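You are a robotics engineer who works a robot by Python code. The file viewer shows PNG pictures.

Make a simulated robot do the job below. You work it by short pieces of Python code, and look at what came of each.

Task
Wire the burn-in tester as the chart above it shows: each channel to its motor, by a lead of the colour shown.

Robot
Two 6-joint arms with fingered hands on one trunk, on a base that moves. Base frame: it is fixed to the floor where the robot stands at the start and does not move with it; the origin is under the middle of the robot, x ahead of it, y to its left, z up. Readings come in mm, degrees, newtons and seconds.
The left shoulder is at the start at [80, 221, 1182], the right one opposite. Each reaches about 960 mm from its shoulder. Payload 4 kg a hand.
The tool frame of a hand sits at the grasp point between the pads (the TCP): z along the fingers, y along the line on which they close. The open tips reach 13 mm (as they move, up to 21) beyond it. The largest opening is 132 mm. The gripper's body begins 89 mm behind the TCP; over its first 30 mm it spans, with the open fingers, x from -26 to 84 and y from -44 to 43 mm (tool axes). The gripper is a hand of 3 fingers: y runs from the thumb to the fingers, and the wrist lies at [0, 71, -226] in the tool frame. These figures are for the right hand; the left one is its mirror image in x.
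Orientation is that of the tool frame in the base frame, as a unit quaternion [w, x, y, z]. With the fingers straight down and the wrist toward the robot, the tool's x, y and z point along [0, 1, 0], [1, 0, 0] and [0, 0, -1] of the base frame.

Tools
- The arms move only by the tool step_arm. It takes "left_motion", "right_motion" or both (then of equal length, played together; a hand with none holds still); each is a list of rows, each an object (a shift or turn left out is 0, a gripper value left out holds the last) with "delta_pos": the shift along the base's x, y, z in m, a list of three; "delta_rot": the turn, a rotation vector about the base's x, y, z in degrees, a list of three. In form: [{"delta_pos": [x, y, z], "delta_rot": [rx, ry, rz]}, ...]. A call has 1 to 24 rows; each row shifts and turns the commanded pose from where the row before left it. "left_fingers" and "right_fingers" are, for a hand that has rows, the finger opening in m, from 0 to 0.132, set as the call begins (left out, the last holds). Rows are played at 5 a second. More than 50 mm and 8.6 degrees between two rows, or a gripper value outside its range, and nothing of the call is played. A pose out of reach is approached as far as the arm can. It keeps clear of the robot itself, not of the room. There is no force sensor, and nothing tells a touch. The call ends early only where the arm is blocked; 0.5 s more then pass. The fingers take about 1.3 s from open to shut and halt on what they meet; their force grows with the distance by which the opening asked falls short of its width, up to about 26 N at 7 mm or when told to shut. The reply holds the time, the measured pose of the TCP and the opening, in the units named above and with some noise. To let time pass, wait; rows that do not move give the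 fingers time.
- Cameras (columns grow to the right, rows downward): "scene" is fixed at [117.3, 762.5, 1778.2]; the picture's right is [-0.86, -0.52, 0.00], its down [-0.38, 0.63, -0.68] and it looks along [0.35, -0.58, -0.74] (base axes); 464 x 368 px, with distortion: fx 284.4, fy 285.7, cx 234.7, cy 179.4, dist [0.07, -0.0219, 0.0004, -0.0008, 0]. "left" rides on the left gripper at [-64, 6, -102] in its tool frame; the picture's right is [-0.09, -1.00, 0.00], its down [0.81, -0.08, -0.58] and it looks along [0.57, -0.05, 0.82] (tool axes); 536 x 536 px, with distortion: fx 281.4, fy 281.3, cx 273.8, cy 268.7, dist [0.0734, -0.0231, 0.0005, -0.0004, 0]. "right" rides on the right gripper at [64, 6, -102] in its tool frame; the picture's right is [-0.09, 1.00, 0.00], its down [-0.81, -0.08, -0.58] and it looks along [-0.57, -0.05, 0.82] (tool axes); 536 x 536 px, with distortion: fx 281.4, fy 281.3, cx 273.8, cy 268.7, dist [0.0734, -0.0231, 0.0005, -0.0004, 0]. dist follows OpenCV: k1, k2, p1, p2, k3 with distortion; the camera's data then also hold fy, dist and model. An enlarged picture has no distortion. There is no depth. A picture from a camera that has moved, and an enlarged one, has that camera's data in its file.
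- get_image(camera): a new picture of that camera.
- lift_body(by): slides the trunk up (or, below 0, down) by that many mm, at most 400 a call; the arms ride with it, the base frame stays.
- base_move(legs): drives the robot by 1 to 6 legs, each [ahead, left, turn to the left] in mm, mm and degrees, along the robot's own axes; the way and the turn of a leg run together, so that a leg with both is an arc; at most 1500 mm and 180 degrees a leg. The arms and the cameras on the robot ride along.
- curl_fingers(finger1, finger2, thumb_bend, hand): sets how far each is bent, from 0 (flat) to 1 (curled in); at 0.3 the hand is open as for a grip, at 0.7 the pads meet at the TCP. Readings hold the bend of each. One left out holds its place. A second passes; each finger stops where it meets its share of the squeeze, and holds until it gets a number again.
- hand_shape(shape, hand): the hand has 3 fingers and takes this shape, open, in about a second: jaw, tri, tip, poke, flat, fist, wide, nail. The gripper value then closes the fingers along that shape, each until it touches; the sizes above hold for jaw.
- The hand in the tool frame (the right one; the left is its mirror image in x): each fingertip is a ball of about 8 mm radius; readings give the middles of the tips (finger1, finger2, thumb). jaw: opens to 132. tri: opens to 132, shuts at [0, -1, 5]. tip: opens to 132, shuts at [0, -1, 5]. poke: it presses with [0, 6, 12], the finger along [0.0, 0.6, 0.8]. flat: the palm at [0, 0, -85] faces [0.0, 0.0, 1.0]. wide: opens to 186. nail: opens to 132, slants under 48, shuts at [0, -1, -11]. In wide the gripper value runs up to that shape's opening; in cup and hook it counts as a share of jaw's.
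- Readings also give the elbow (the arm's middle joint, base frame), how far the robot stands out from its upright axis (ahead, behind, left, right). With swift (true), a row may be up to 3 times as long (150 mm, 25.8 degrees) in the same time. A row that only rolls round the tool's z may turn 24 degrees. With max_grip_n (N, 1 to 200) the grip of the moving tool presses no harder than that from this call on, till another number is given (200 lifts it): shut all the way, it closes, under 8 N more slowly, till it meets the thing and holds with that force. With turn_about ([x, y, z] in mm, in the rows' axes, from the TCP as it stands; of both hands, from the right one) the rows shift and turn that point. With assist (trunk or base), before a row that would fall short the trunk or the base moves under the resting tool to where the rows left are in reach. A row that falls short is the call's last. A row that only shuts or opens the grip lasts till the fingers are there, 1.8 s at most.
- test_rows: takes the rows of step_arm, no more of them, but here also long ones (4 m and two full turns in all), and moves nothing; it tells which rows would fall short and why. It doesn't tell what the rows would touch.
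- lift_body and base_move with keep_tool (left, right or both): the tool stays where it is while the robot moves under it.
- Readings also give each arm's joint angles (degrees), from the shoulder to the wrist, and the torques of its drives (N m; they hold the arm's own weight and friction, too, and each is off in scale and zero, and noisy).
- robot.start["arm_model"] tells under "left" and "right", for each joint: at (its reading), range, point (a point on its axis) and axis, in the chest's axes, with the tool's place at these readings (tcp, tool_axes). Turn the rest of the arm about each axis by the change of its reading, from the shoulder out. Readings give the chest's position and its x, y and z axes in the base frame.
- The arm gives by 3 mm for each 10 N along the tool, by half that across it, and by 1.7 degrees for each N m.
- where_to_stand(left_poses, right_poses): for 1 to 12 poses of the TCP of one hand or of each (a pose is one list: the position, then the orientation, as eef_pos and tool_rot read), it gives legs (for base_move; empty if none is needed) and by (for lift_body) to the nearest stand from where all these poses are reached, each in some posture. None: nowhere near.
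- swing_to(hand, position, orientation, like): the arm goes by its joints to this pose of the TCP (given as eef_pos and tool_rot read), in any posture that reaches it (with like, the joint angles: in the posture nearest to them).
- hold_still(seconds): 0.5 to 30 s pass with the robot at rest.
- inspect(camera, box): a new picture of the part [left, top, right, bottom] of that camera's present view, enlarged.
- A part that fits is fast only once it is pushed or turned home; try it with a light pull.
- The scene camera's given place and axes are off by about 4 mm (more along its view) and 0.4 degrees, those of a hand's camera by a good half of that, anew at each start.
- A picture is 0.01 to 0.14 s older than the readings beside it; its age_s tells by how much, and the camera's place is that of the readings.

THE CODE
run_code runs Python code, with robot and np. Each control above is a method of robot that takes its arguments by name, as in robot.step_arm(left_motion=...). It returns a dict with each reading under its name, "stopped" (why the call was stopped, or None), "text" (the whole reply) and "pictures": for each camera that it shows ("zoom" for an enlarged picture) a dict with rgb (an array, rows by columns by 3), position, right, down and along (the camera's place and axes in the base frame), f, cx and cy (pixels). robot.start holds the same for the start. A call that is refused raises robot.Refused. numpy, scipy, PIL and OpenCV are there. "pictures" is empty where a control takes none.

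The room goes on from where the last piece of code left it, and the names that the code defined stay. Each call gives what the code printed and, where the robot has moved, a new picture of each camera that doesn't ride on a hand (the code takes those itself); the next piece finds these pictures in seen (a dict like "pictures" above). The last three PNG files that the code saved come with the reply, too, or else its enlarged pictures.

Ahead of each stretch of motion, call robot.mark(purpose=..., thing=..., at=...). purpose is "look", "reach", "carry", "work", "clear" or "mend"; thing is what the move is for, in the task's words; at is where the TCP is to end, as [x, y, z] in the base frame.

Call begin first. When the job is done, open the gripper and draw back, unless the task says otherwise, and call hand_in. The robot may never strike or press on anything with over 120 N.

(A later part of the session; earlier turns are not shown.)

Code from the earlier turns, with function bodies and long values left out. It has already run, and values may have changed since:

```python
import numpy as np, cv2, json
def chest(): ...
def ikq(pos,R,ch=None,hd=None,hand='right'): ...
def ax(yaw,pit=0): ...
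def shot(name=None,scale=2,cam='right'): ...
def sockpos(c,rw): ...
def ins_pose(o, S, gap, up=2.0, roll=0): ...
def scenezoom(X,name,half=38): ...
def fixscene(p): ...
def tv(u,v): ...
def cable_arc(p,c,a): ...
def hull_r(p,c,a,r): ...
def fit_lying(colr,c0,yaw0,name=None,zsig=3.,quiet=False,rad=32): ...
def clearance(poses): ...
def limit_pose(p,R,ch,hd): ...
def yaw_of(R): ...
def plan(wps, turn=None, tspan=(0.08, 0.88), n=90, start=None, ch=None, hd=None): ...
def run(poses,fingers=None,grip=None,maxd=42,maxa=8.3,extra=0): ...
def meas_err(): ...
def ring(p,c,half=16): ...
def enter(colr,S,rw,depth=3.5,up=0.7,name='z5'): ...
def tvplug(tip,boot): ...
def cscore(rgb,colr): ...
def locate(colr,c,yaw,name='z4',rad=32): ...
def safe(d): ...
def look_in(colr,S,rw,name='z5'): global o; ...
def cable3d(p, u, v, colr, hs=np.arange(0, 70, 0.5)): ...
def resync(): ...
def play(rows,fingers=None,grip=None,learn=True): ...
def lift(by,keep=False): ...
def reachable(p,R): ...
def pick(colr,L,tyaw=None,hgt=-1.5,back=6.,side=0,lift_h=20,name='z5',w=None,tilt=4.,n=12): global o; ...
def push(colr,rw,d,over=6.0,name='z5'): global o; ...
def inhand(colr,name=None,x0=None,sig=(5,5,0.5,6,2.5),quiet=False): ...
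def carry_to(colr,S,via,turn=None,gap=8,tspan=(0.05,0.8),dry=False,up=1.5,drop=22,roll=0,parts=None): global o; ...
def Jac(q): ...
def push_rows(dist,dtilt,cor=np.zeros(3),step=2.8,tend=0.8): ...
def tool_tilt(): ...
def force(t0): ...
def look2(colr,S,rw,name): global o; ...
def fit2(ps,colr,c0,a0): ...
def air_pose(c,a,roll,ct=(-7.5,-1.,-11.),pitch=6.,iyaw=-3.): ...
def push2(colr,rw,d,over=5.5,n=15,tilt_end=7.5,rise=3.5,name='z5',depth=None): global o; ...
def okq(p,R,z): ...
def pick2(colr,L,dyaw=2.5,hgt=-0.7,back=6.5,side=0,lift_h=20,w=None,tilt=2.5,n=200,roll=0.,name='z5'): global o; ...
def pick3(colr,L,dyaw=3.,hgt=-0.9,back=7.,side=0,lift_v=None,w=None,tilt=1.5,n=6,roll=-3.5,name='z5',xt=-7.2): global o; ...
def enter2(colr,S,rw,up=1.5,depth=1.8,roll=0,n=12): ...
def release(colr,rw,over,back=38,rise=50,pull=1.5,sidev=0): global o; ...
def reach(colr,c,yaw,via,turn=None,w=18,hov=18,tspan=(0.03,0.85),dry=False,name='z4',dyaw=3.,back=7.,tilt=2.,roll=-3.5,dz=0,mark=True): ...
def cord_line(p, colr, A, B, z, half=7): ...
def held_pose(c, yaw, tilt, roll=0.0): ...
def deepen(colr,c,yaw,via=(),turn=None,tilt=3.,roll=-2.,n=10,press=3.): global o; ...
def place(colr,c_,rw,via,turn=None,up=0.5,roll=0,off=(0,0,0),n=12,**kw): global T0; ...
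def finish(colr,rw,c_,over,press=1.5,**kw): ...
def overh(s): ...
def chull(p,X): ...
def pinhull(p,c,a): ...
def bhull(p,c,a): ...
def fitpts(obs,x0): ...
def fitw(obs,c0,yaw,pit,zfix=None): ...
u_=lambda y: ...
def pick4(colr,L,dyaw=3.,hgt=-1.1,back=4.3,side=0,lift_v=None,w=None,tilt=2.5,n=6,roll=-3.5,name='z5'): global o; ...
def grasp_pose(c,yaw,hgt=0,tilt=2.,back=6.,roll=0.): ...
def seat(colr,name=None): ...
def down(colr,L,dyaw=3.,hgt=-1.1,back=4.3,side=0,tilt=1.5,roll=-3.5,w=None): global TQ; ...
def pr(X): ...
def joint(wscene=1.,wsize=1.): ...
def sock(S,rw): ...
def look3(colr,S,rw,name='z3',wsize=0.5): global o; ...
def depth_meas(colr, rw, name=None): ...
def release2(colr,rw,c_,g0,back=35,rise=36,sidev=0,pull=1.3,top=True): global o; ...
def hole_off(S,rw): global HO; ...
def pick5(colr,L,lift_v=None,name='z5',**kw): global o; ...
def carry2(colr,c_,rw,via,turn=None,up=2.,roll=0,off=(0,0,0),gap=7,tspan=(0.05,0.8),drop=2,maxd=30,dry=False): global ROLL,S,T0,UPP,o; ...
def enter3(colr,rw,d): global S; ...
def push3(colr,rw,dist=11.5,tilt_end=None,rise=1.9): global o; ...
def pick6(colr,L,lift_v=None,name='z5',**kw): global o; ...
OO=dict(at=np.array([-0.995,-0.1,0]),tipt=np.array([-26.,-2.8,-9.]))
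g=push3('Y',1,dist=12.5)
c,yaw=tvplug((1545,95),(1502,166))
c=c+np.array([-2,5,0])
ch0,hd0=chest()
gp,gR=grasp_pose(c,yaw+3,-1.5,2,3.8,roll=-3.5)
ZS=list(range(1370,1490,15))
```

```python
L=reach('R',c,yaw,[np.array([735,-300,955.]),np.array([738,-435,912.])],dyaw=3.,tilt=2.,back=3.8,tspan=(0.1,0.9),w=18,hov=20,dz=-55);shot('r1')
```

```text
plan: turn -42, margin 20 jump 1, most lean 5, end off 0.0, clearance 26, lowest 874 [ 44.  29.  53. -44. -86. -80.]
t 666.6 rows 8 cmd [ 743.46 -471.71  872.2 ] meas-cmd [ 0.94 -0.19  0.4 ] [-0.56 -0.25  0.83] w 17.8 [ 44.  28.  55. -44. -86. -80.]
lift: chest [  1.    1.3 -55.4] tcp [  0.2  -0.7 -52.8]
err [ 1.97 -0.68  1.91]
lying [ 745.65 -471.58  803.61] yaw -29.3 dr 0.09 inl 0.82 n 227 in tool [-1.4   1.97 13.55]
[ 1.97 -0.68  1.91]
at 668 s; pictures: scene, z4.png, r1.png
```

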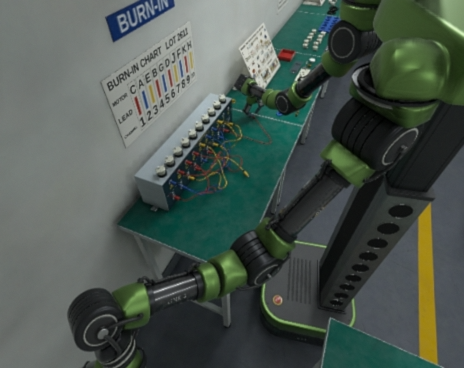

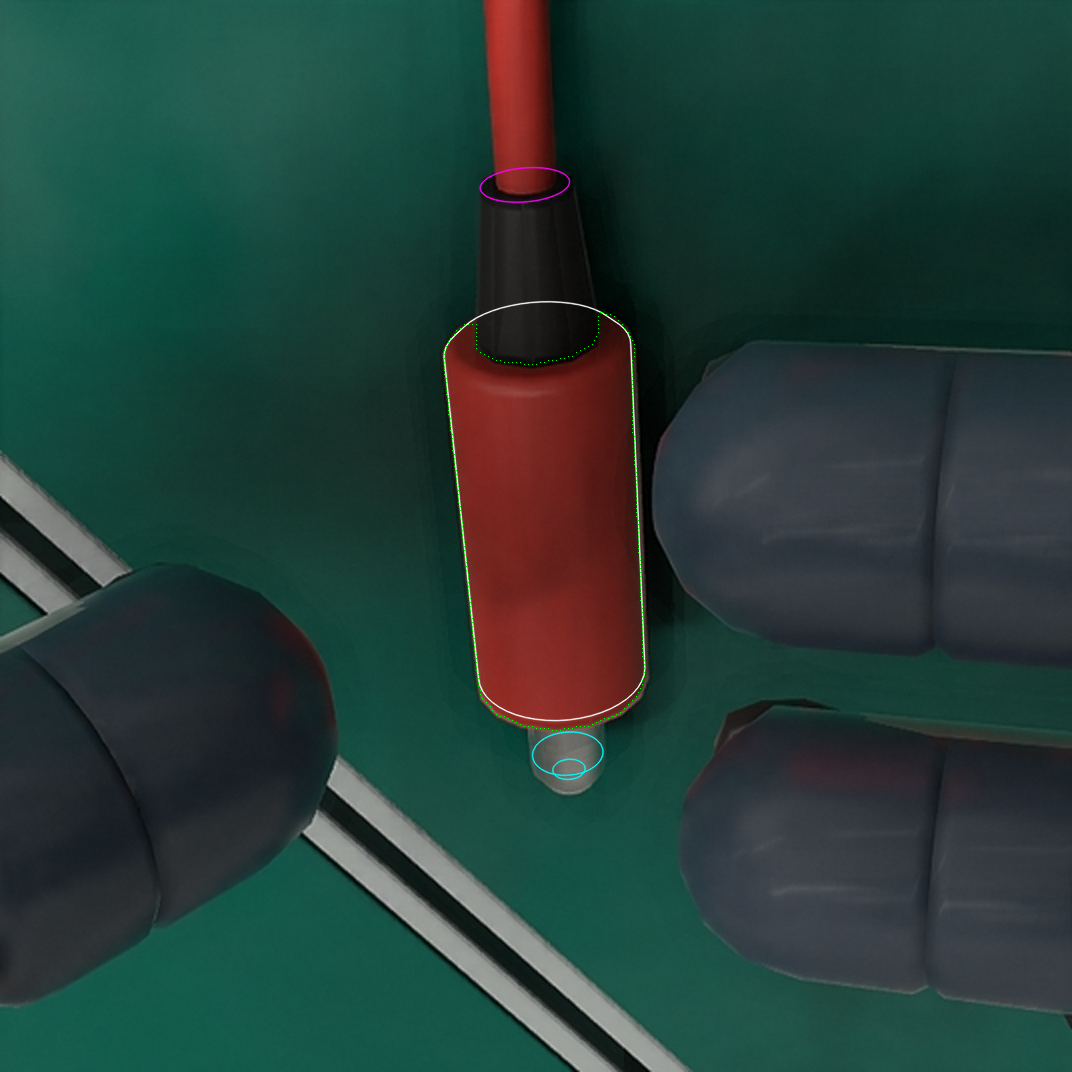

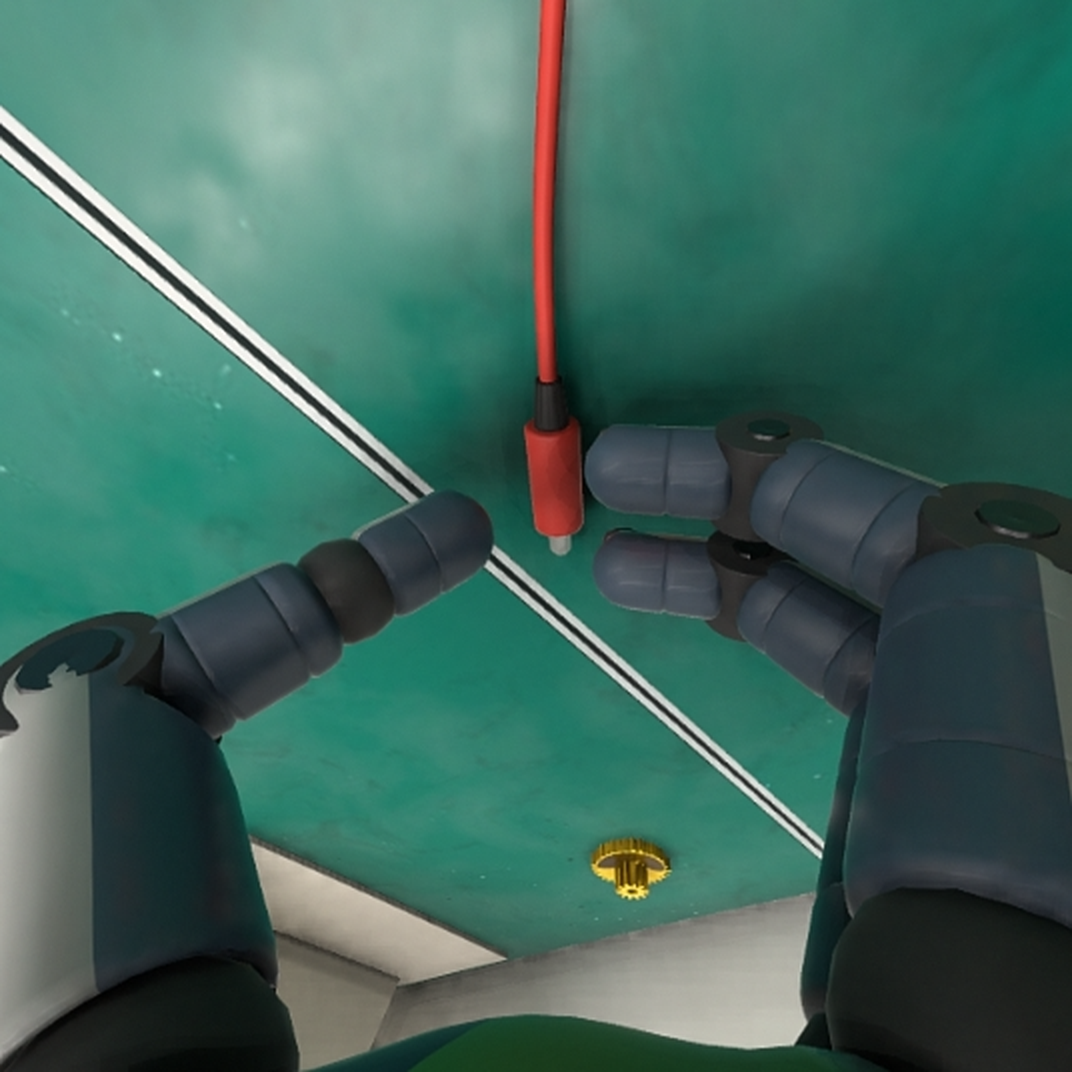

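```python
pick6('R',L,back=3.6,tilt=2.,hgt=-1.6);
```

```text
shift [0.7 0.5 0. ] err [ 1.54 -0.83  1.25]
down: z 797.7 [1.92 0.01 2.1 ]
force fwd 3.0 along 1.3 up -4.5, moment about left 0.59
t 671.0 w 7.1 [[12.1, 11.0, -11.7], [-12.2, 9.6, -11.2], [0.5, -11.1, -13.2]] meas-cmd [ 3.04 -0.05  2.4 ]
seat: thumb 510.0 finger 605.1 gap 95.2 | front 915.2 junction 513.6 length 401.6 w 7.1
seat: thumb 507.5 finger 602.4 gap 94.9 | front 909.5 junction 508.8 length 400.7 w 6.7
in hand [-3.57 -0.86 -9.12 -6.31  0.96] tip [-25.43  -3.28  -8.75] inl 0.92 n 125
at 672 s; pictures: scene, z3.png, z5.png
```

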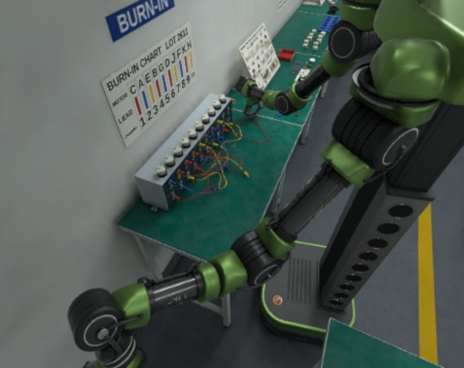

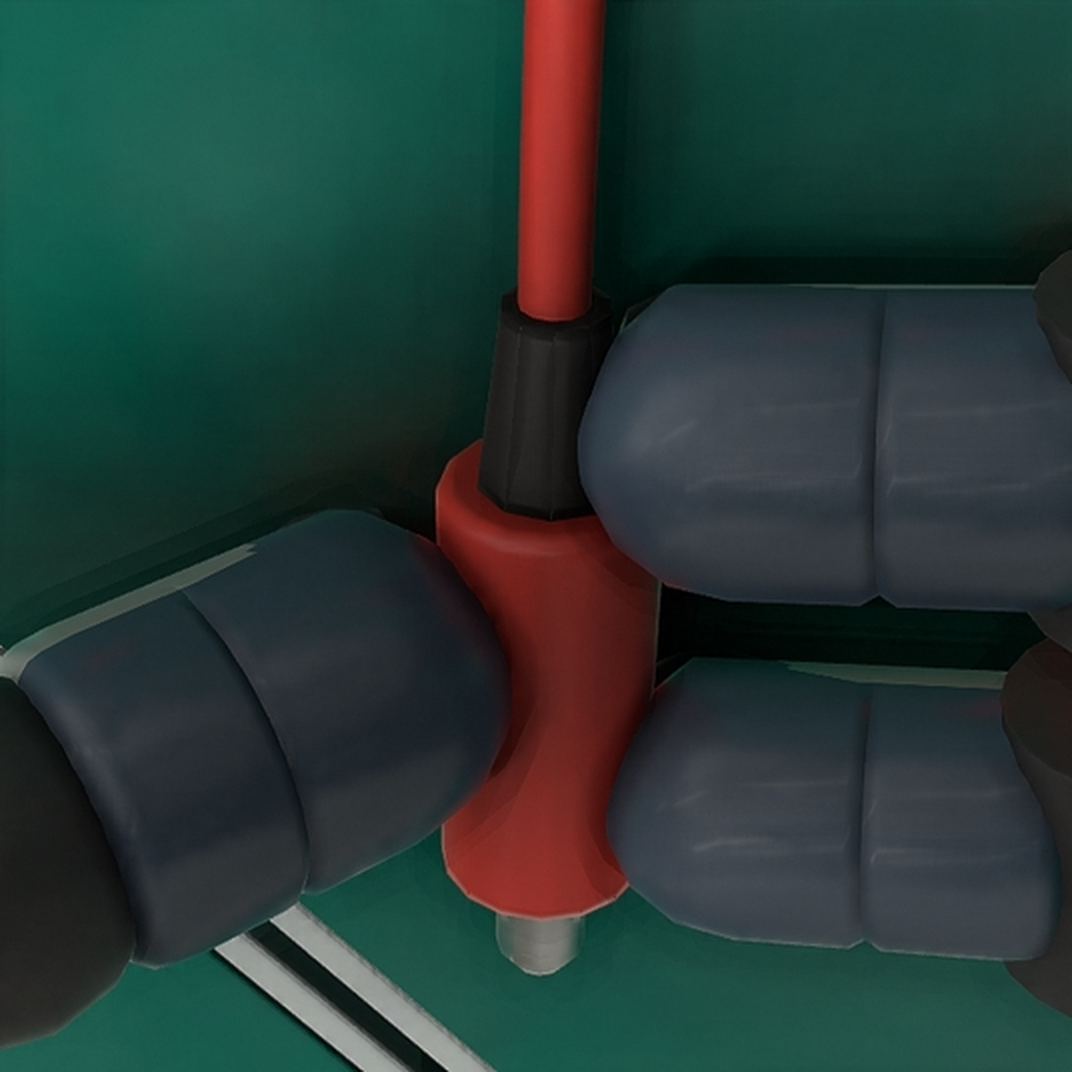

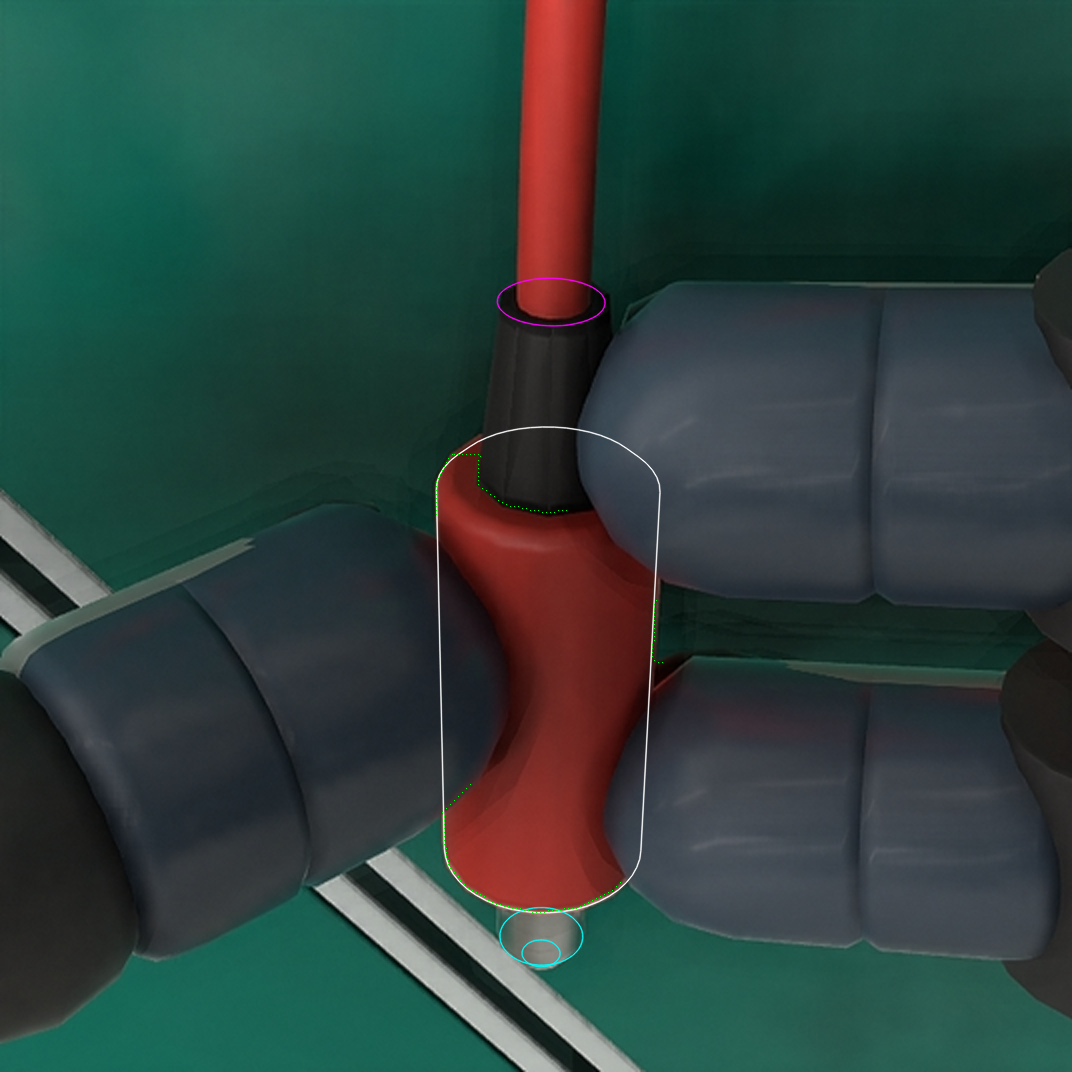

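```python
d=carry2('R',10,1,[np.array([735,-435,860.]),np.array([732,-350,918.])],turn=40,up=2.,roll=0,off=(0.0,0.3,-0.3),drop=1,tspan=(0.05,0.8));shot('r1')
```

```text
plan: turn 40, margin 26 jump 1, most lean 4, end off 0.0, clearance 12, lowest 811 [  28.   15.   94.  -36.  -89. -117.]
t 674.7 rows 11 [ 775.11 -309.42  926.04] err [1.36 0.57 1.38] [  28.   16.   93.  -36.  -88. -117.]
seat: thumb 513.7 finger 594.0 gap 80.3 | front 905.9 junction 512.4 length 393.5 w 6.1
hole offset [-0.21 -0.5 ] r 3.36 ring 9.29 True
hand [-3.44 -0.96 -9.12 -7.07  2.67] | socket by size fwd 0.46 n 556 | tip rel socket: fwd -7.56 along 0.75 up 1.86 axis yaw/pitch 6.8 0.3
at 675 s; pictures: scene, z2.png, r1.png
```

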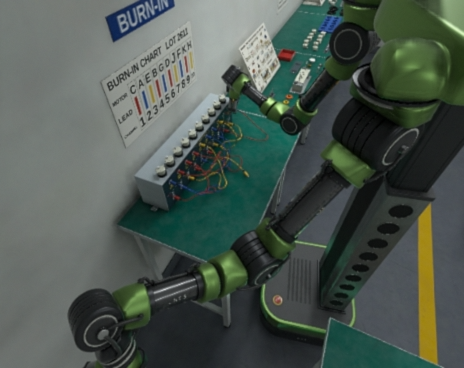

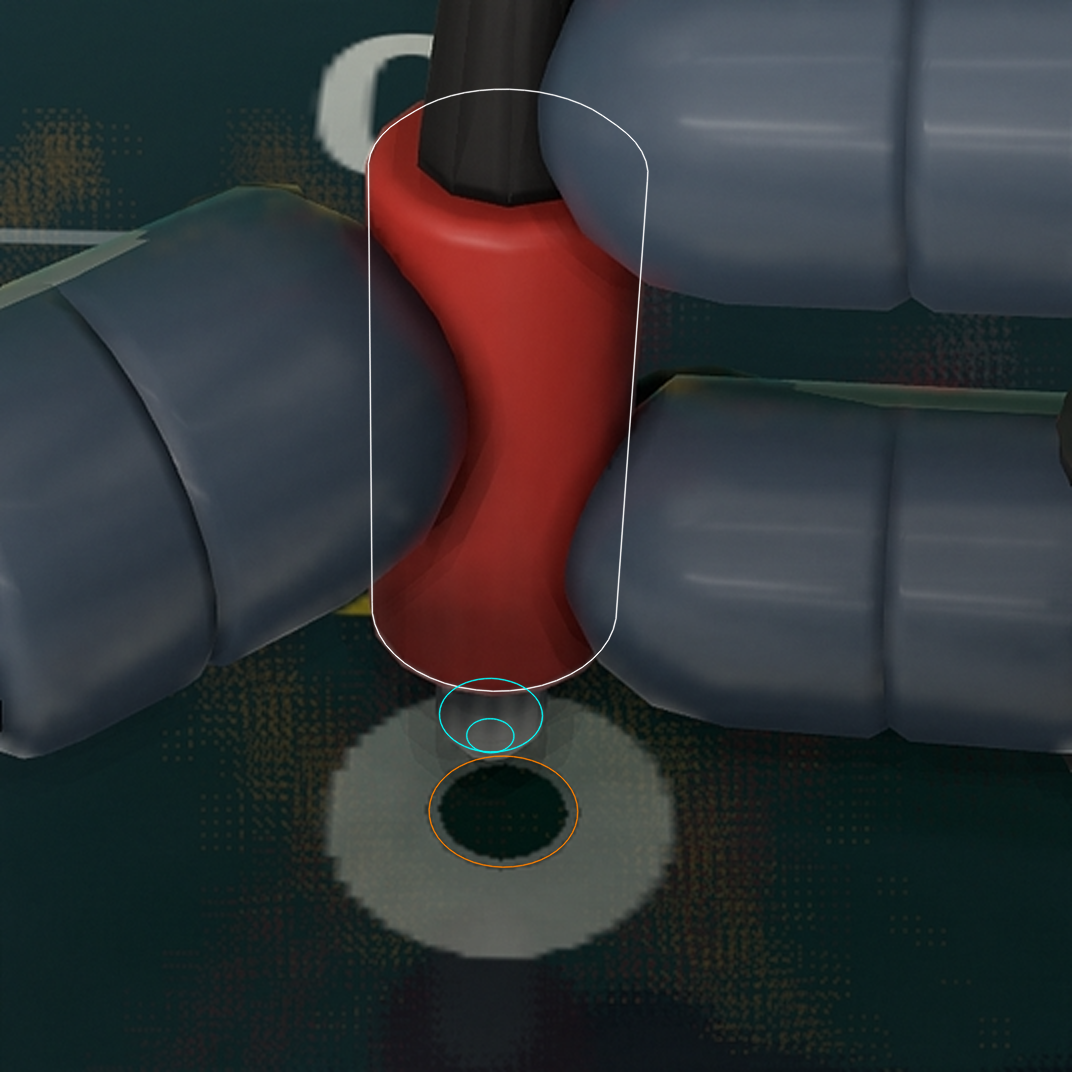

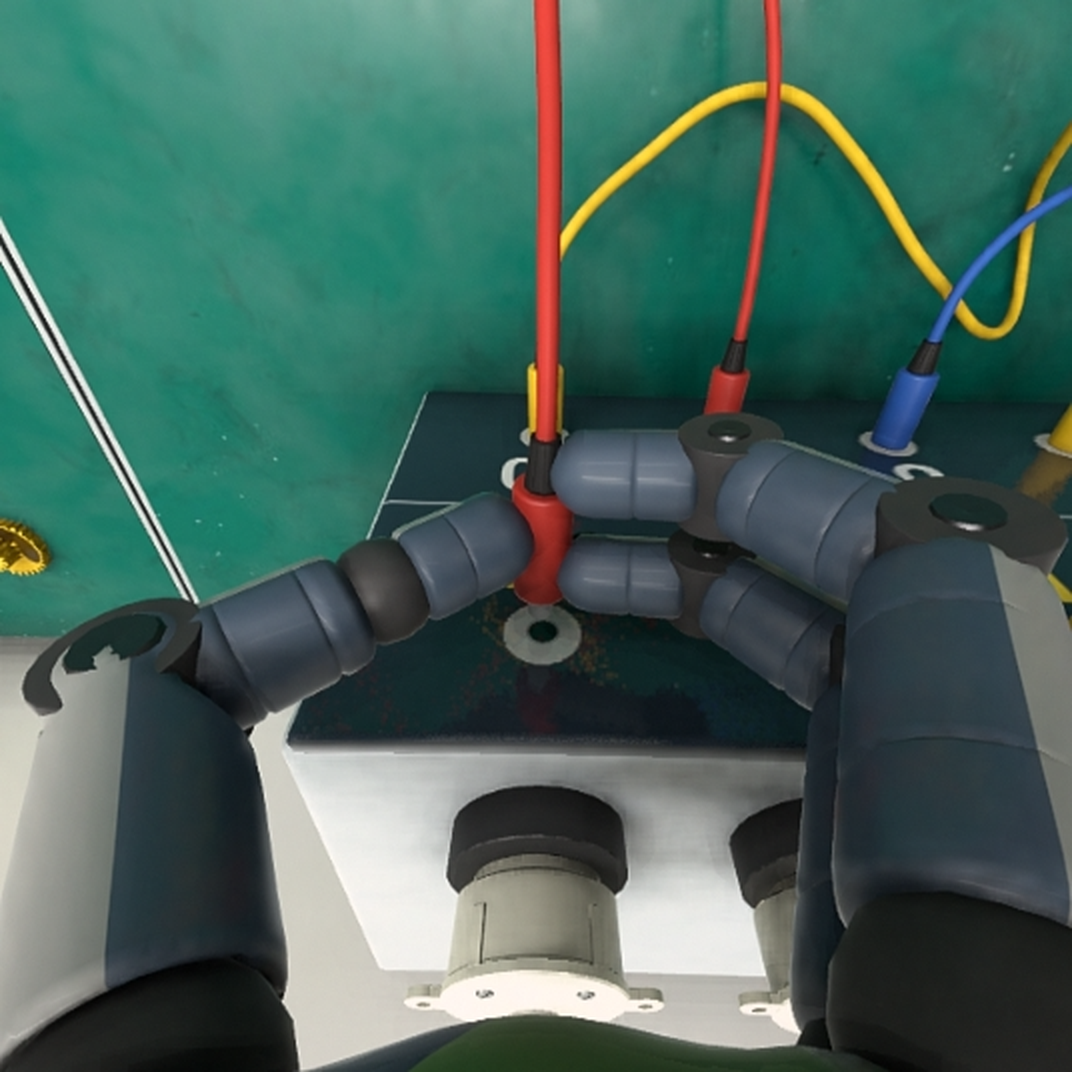

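```python
s=enter3('R',1,d)
```

```text
hand [-3.47 -1.13 -9.13 -7.17  2.7 ] | socket by size fwd -0.16 n 424 | tip rel socket: fwd -1.87 along 1.39 up -0.31 axis yaw/pitch 7.5 2.0
seat: thumb 511.2 finger 593.0 gap 81.8 | front 909.5 junction 508.1 length 401.4 w 6.0
force fwd -0.6 along -1.5 up 0.8, moment about left -0.65
at 677 s; pictures: scene, z3.png, z4.png
```

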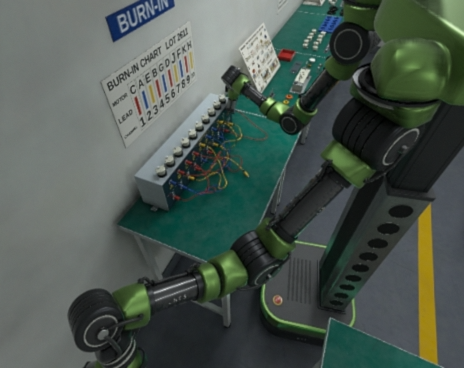

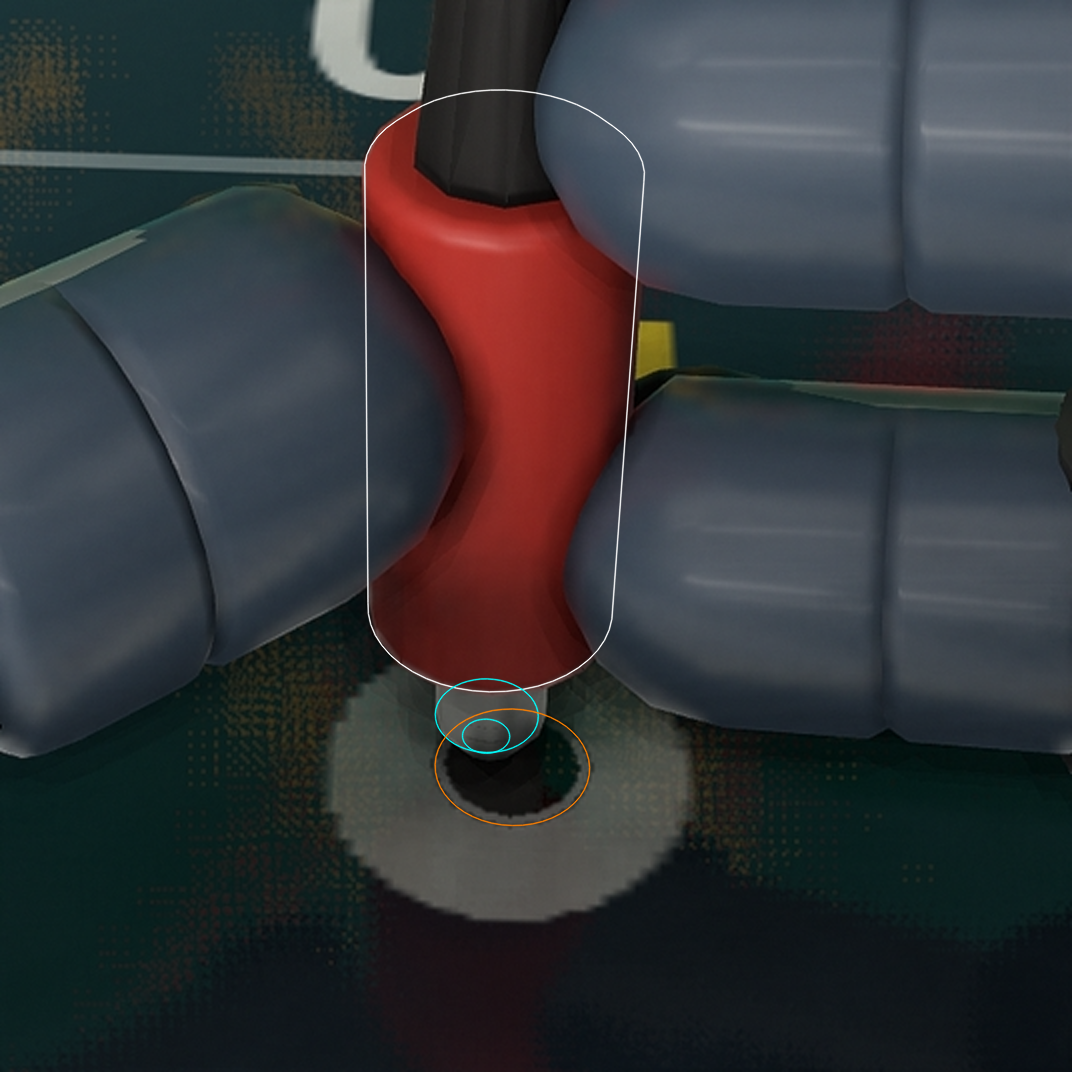

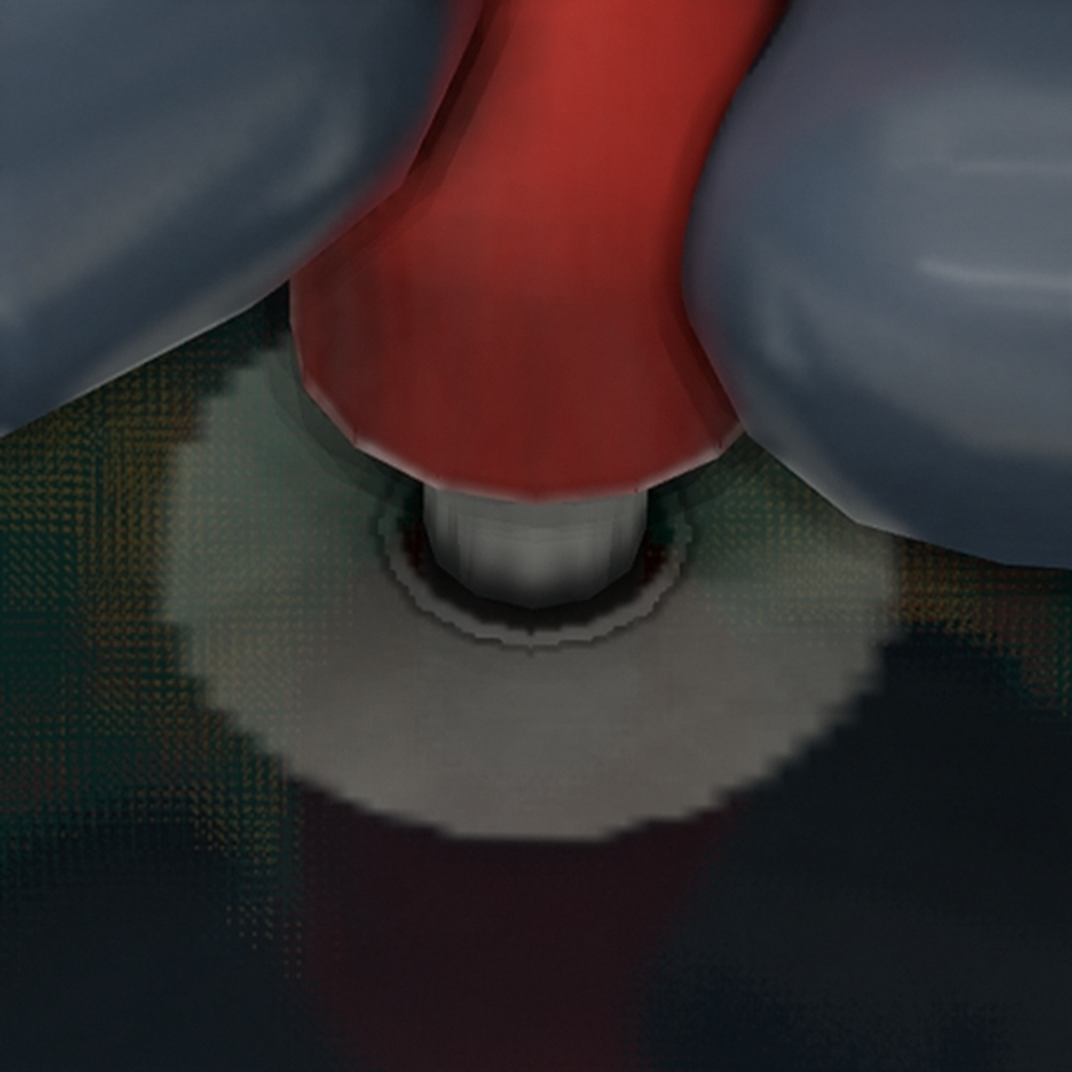

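```python
print(tool_tilt());g=push3('R',1,dist=12.5)
```

```text
4.672309780798219
lag 4.3
force fwd 16.2 along 0.5 up 1.2, moment about left 0.27
seat: thumb 507.9 finger 590.1 gap 82.3 | front 894.3 junction 503.6 length 390.7 w 5.7
in hand [-2.72 -0.99 -9.13 -6.77  3.26] tip [-24.54  -3.58  -7.88] inl 0.79 n 124
gap 0.55 (edge -0.40, contrast 5.21)
at 678 s; pictures: scene, z5.png
```

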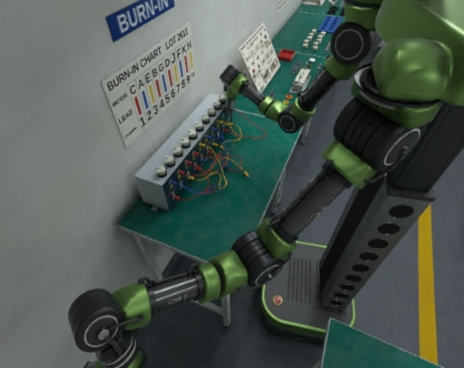

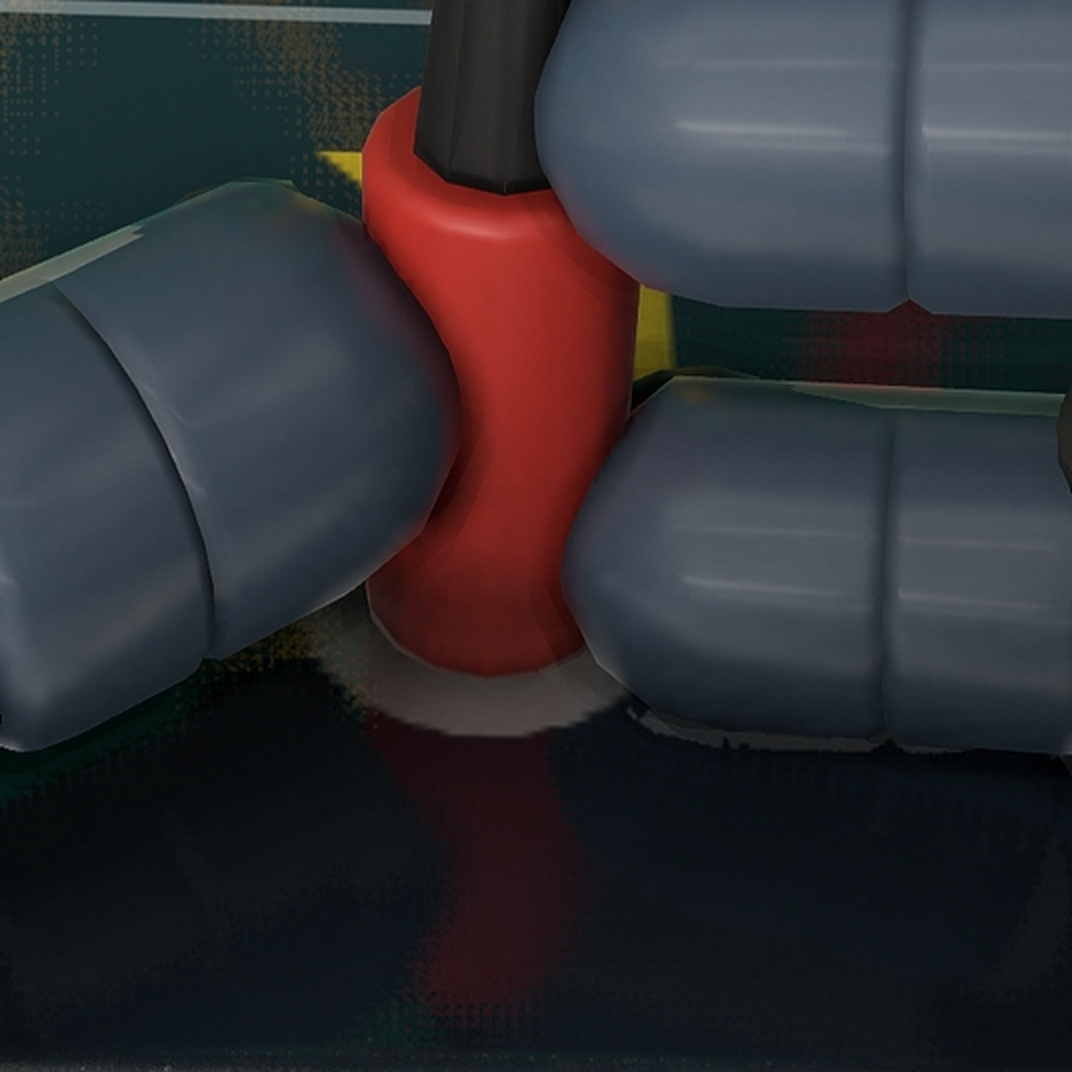

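```python
release2('R',1,10,g,back=40,rise=36,sidev=0,pull=2.4);shot('r1')
```

```text
force fwd -3.0 along -2.1 up 2.9, moment about left -0.67
gap 0.55 (edge -0.30, contrast 5.63)
t 681.5 cmd [ 750.66 -311.73  962.16] meas-cmd [2.34 1.33 0.44] [ 0.04 -0.58  0.52] w 21.0
at 682 s; pictures: scene, z5.png, top.png, r1.png
```

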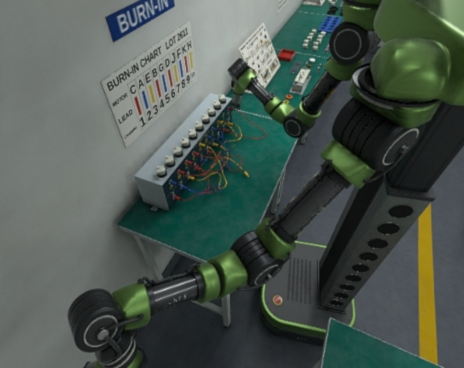

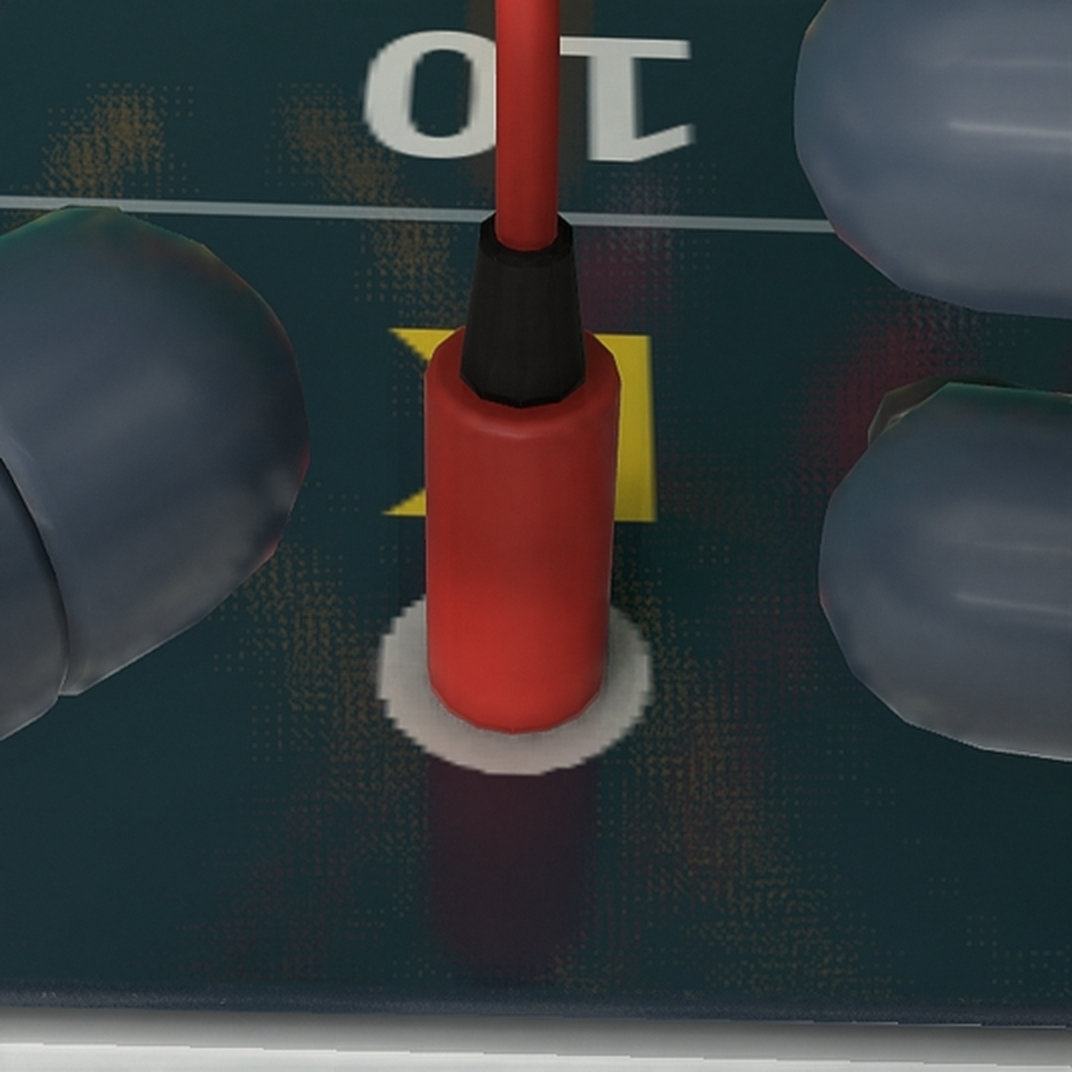

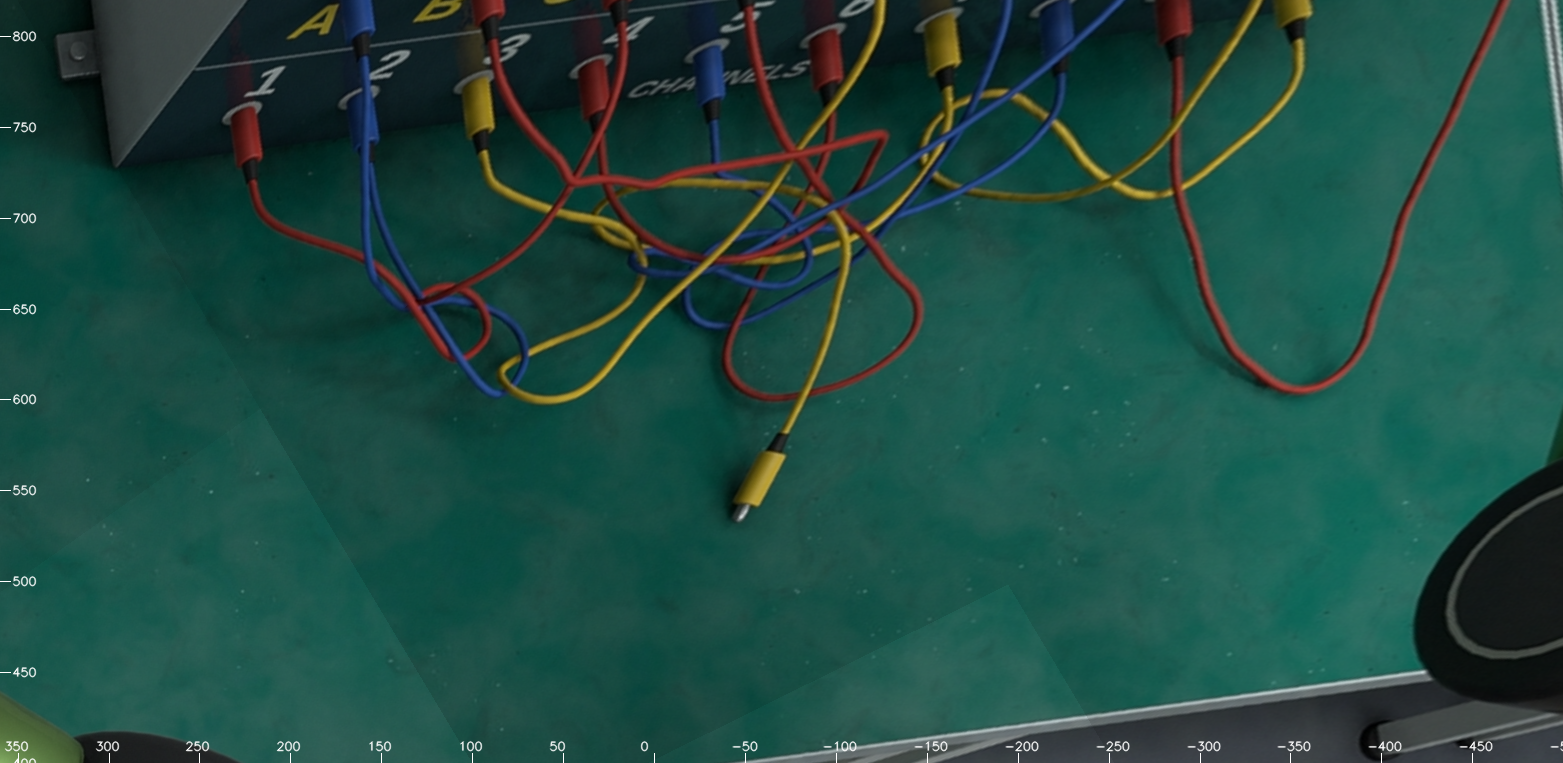

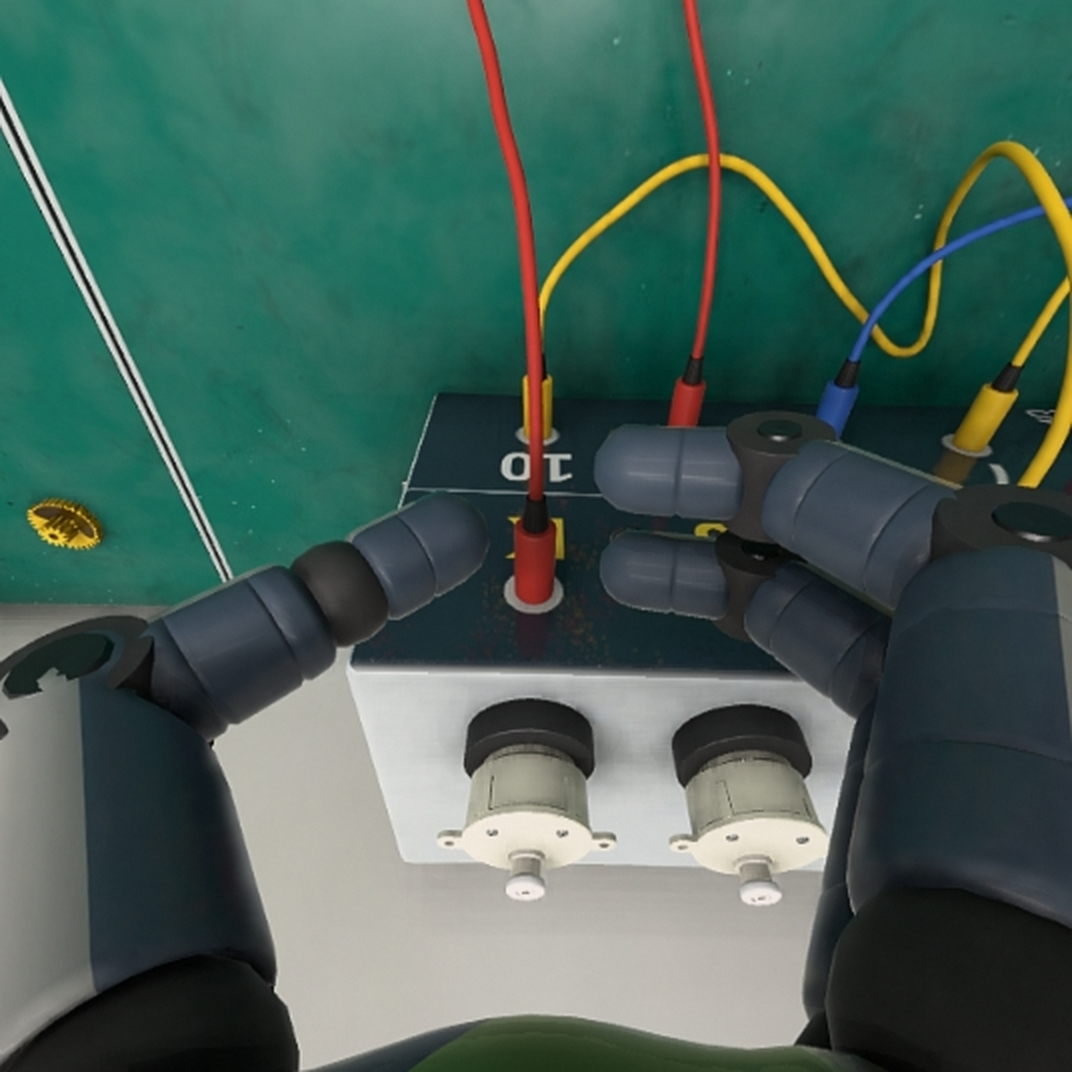

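```python
scenezoom(np.array([660,-10,840.]),'z1',half=20);scenezoom(np.array([680,20,830.]),'z2',half=10)
```

```text
at 682 s; pictures: z1.png, z2.png
```

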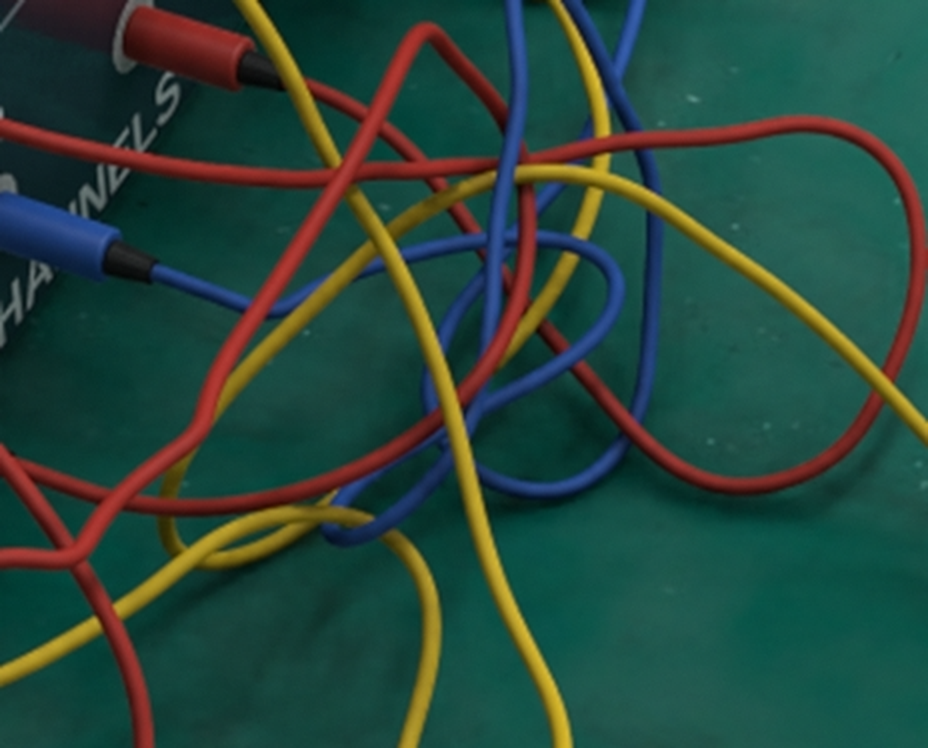

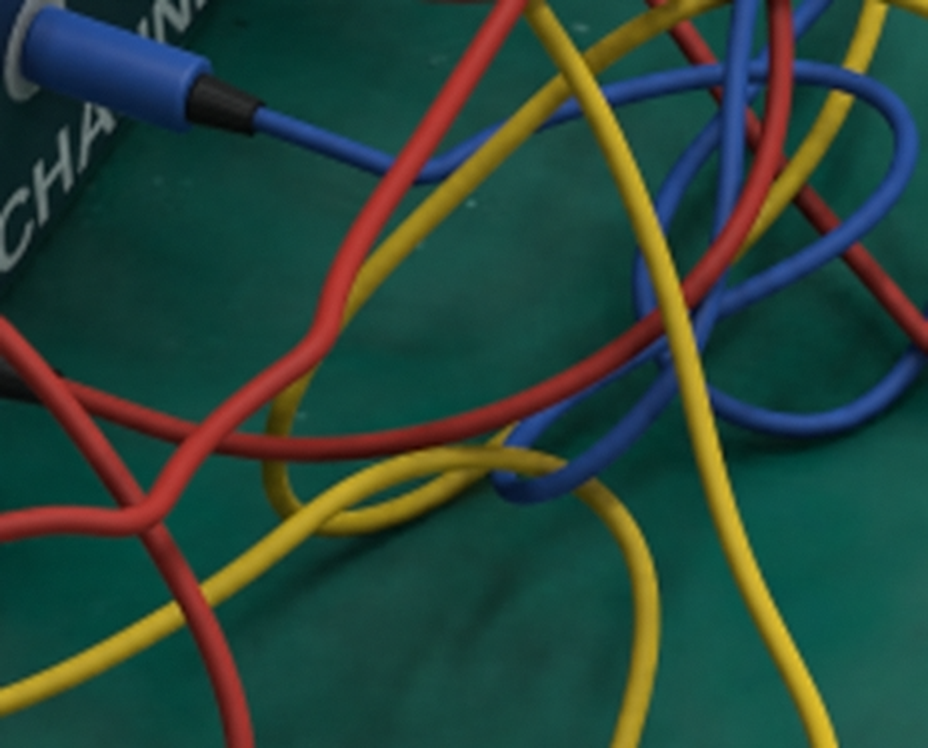

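```python
THING='yellow lead from channel 7, plug for motor J'
PS=scenezoom(np.array([553,-50,812.]),'z1',half=7)
tip0=np.array([534.8,-44.5,802.3]);a0=ax(171,-29);c0=tip0-22*a0;print(c0,a0)
gp,gR=air_pose(c0,a0,-2,ct=(-3.8,-0.6,-10.),pitch=2.,iyaw=-4.);print(gp,gR,yaw_of(gR))
hp=gp-gR[:,2]*26
ps=plan([np.array([690,-290,975.]),np.array([560,-190,945.]),np.array([520,-65,890.]),(hp,gR)],turn=-200,tspan=(0.08,0.88))
print([round(np.degrees(np.arccos(-R[2,2]))) for p,R in ps[::6]],ikq(gp,gR).round(0))
```

```text
[553.8  -47.51 812.97] [-0.86  0.14 -0.48]
[561.66 -48.76 805.79] [[ 0.89 -0.08  0.45]
 [-0.07 -1.   -0.04]
 [ 0.45  0.   -0.89]] 175.56311205506313
plan: turn -199, margin 5 jump 6, most lean 44, end off 0.0, clearance 28, lowest 821 [ -1. -30. 117.  32. -51.  94.]
[5, 5, 3, 4, 13, 21, 31, 40, 43, 38, 28, 23, 25, 27, 27] [  0. -28. 112.  35. -49.  90.]
at 682 s; pictures: z1.png
```

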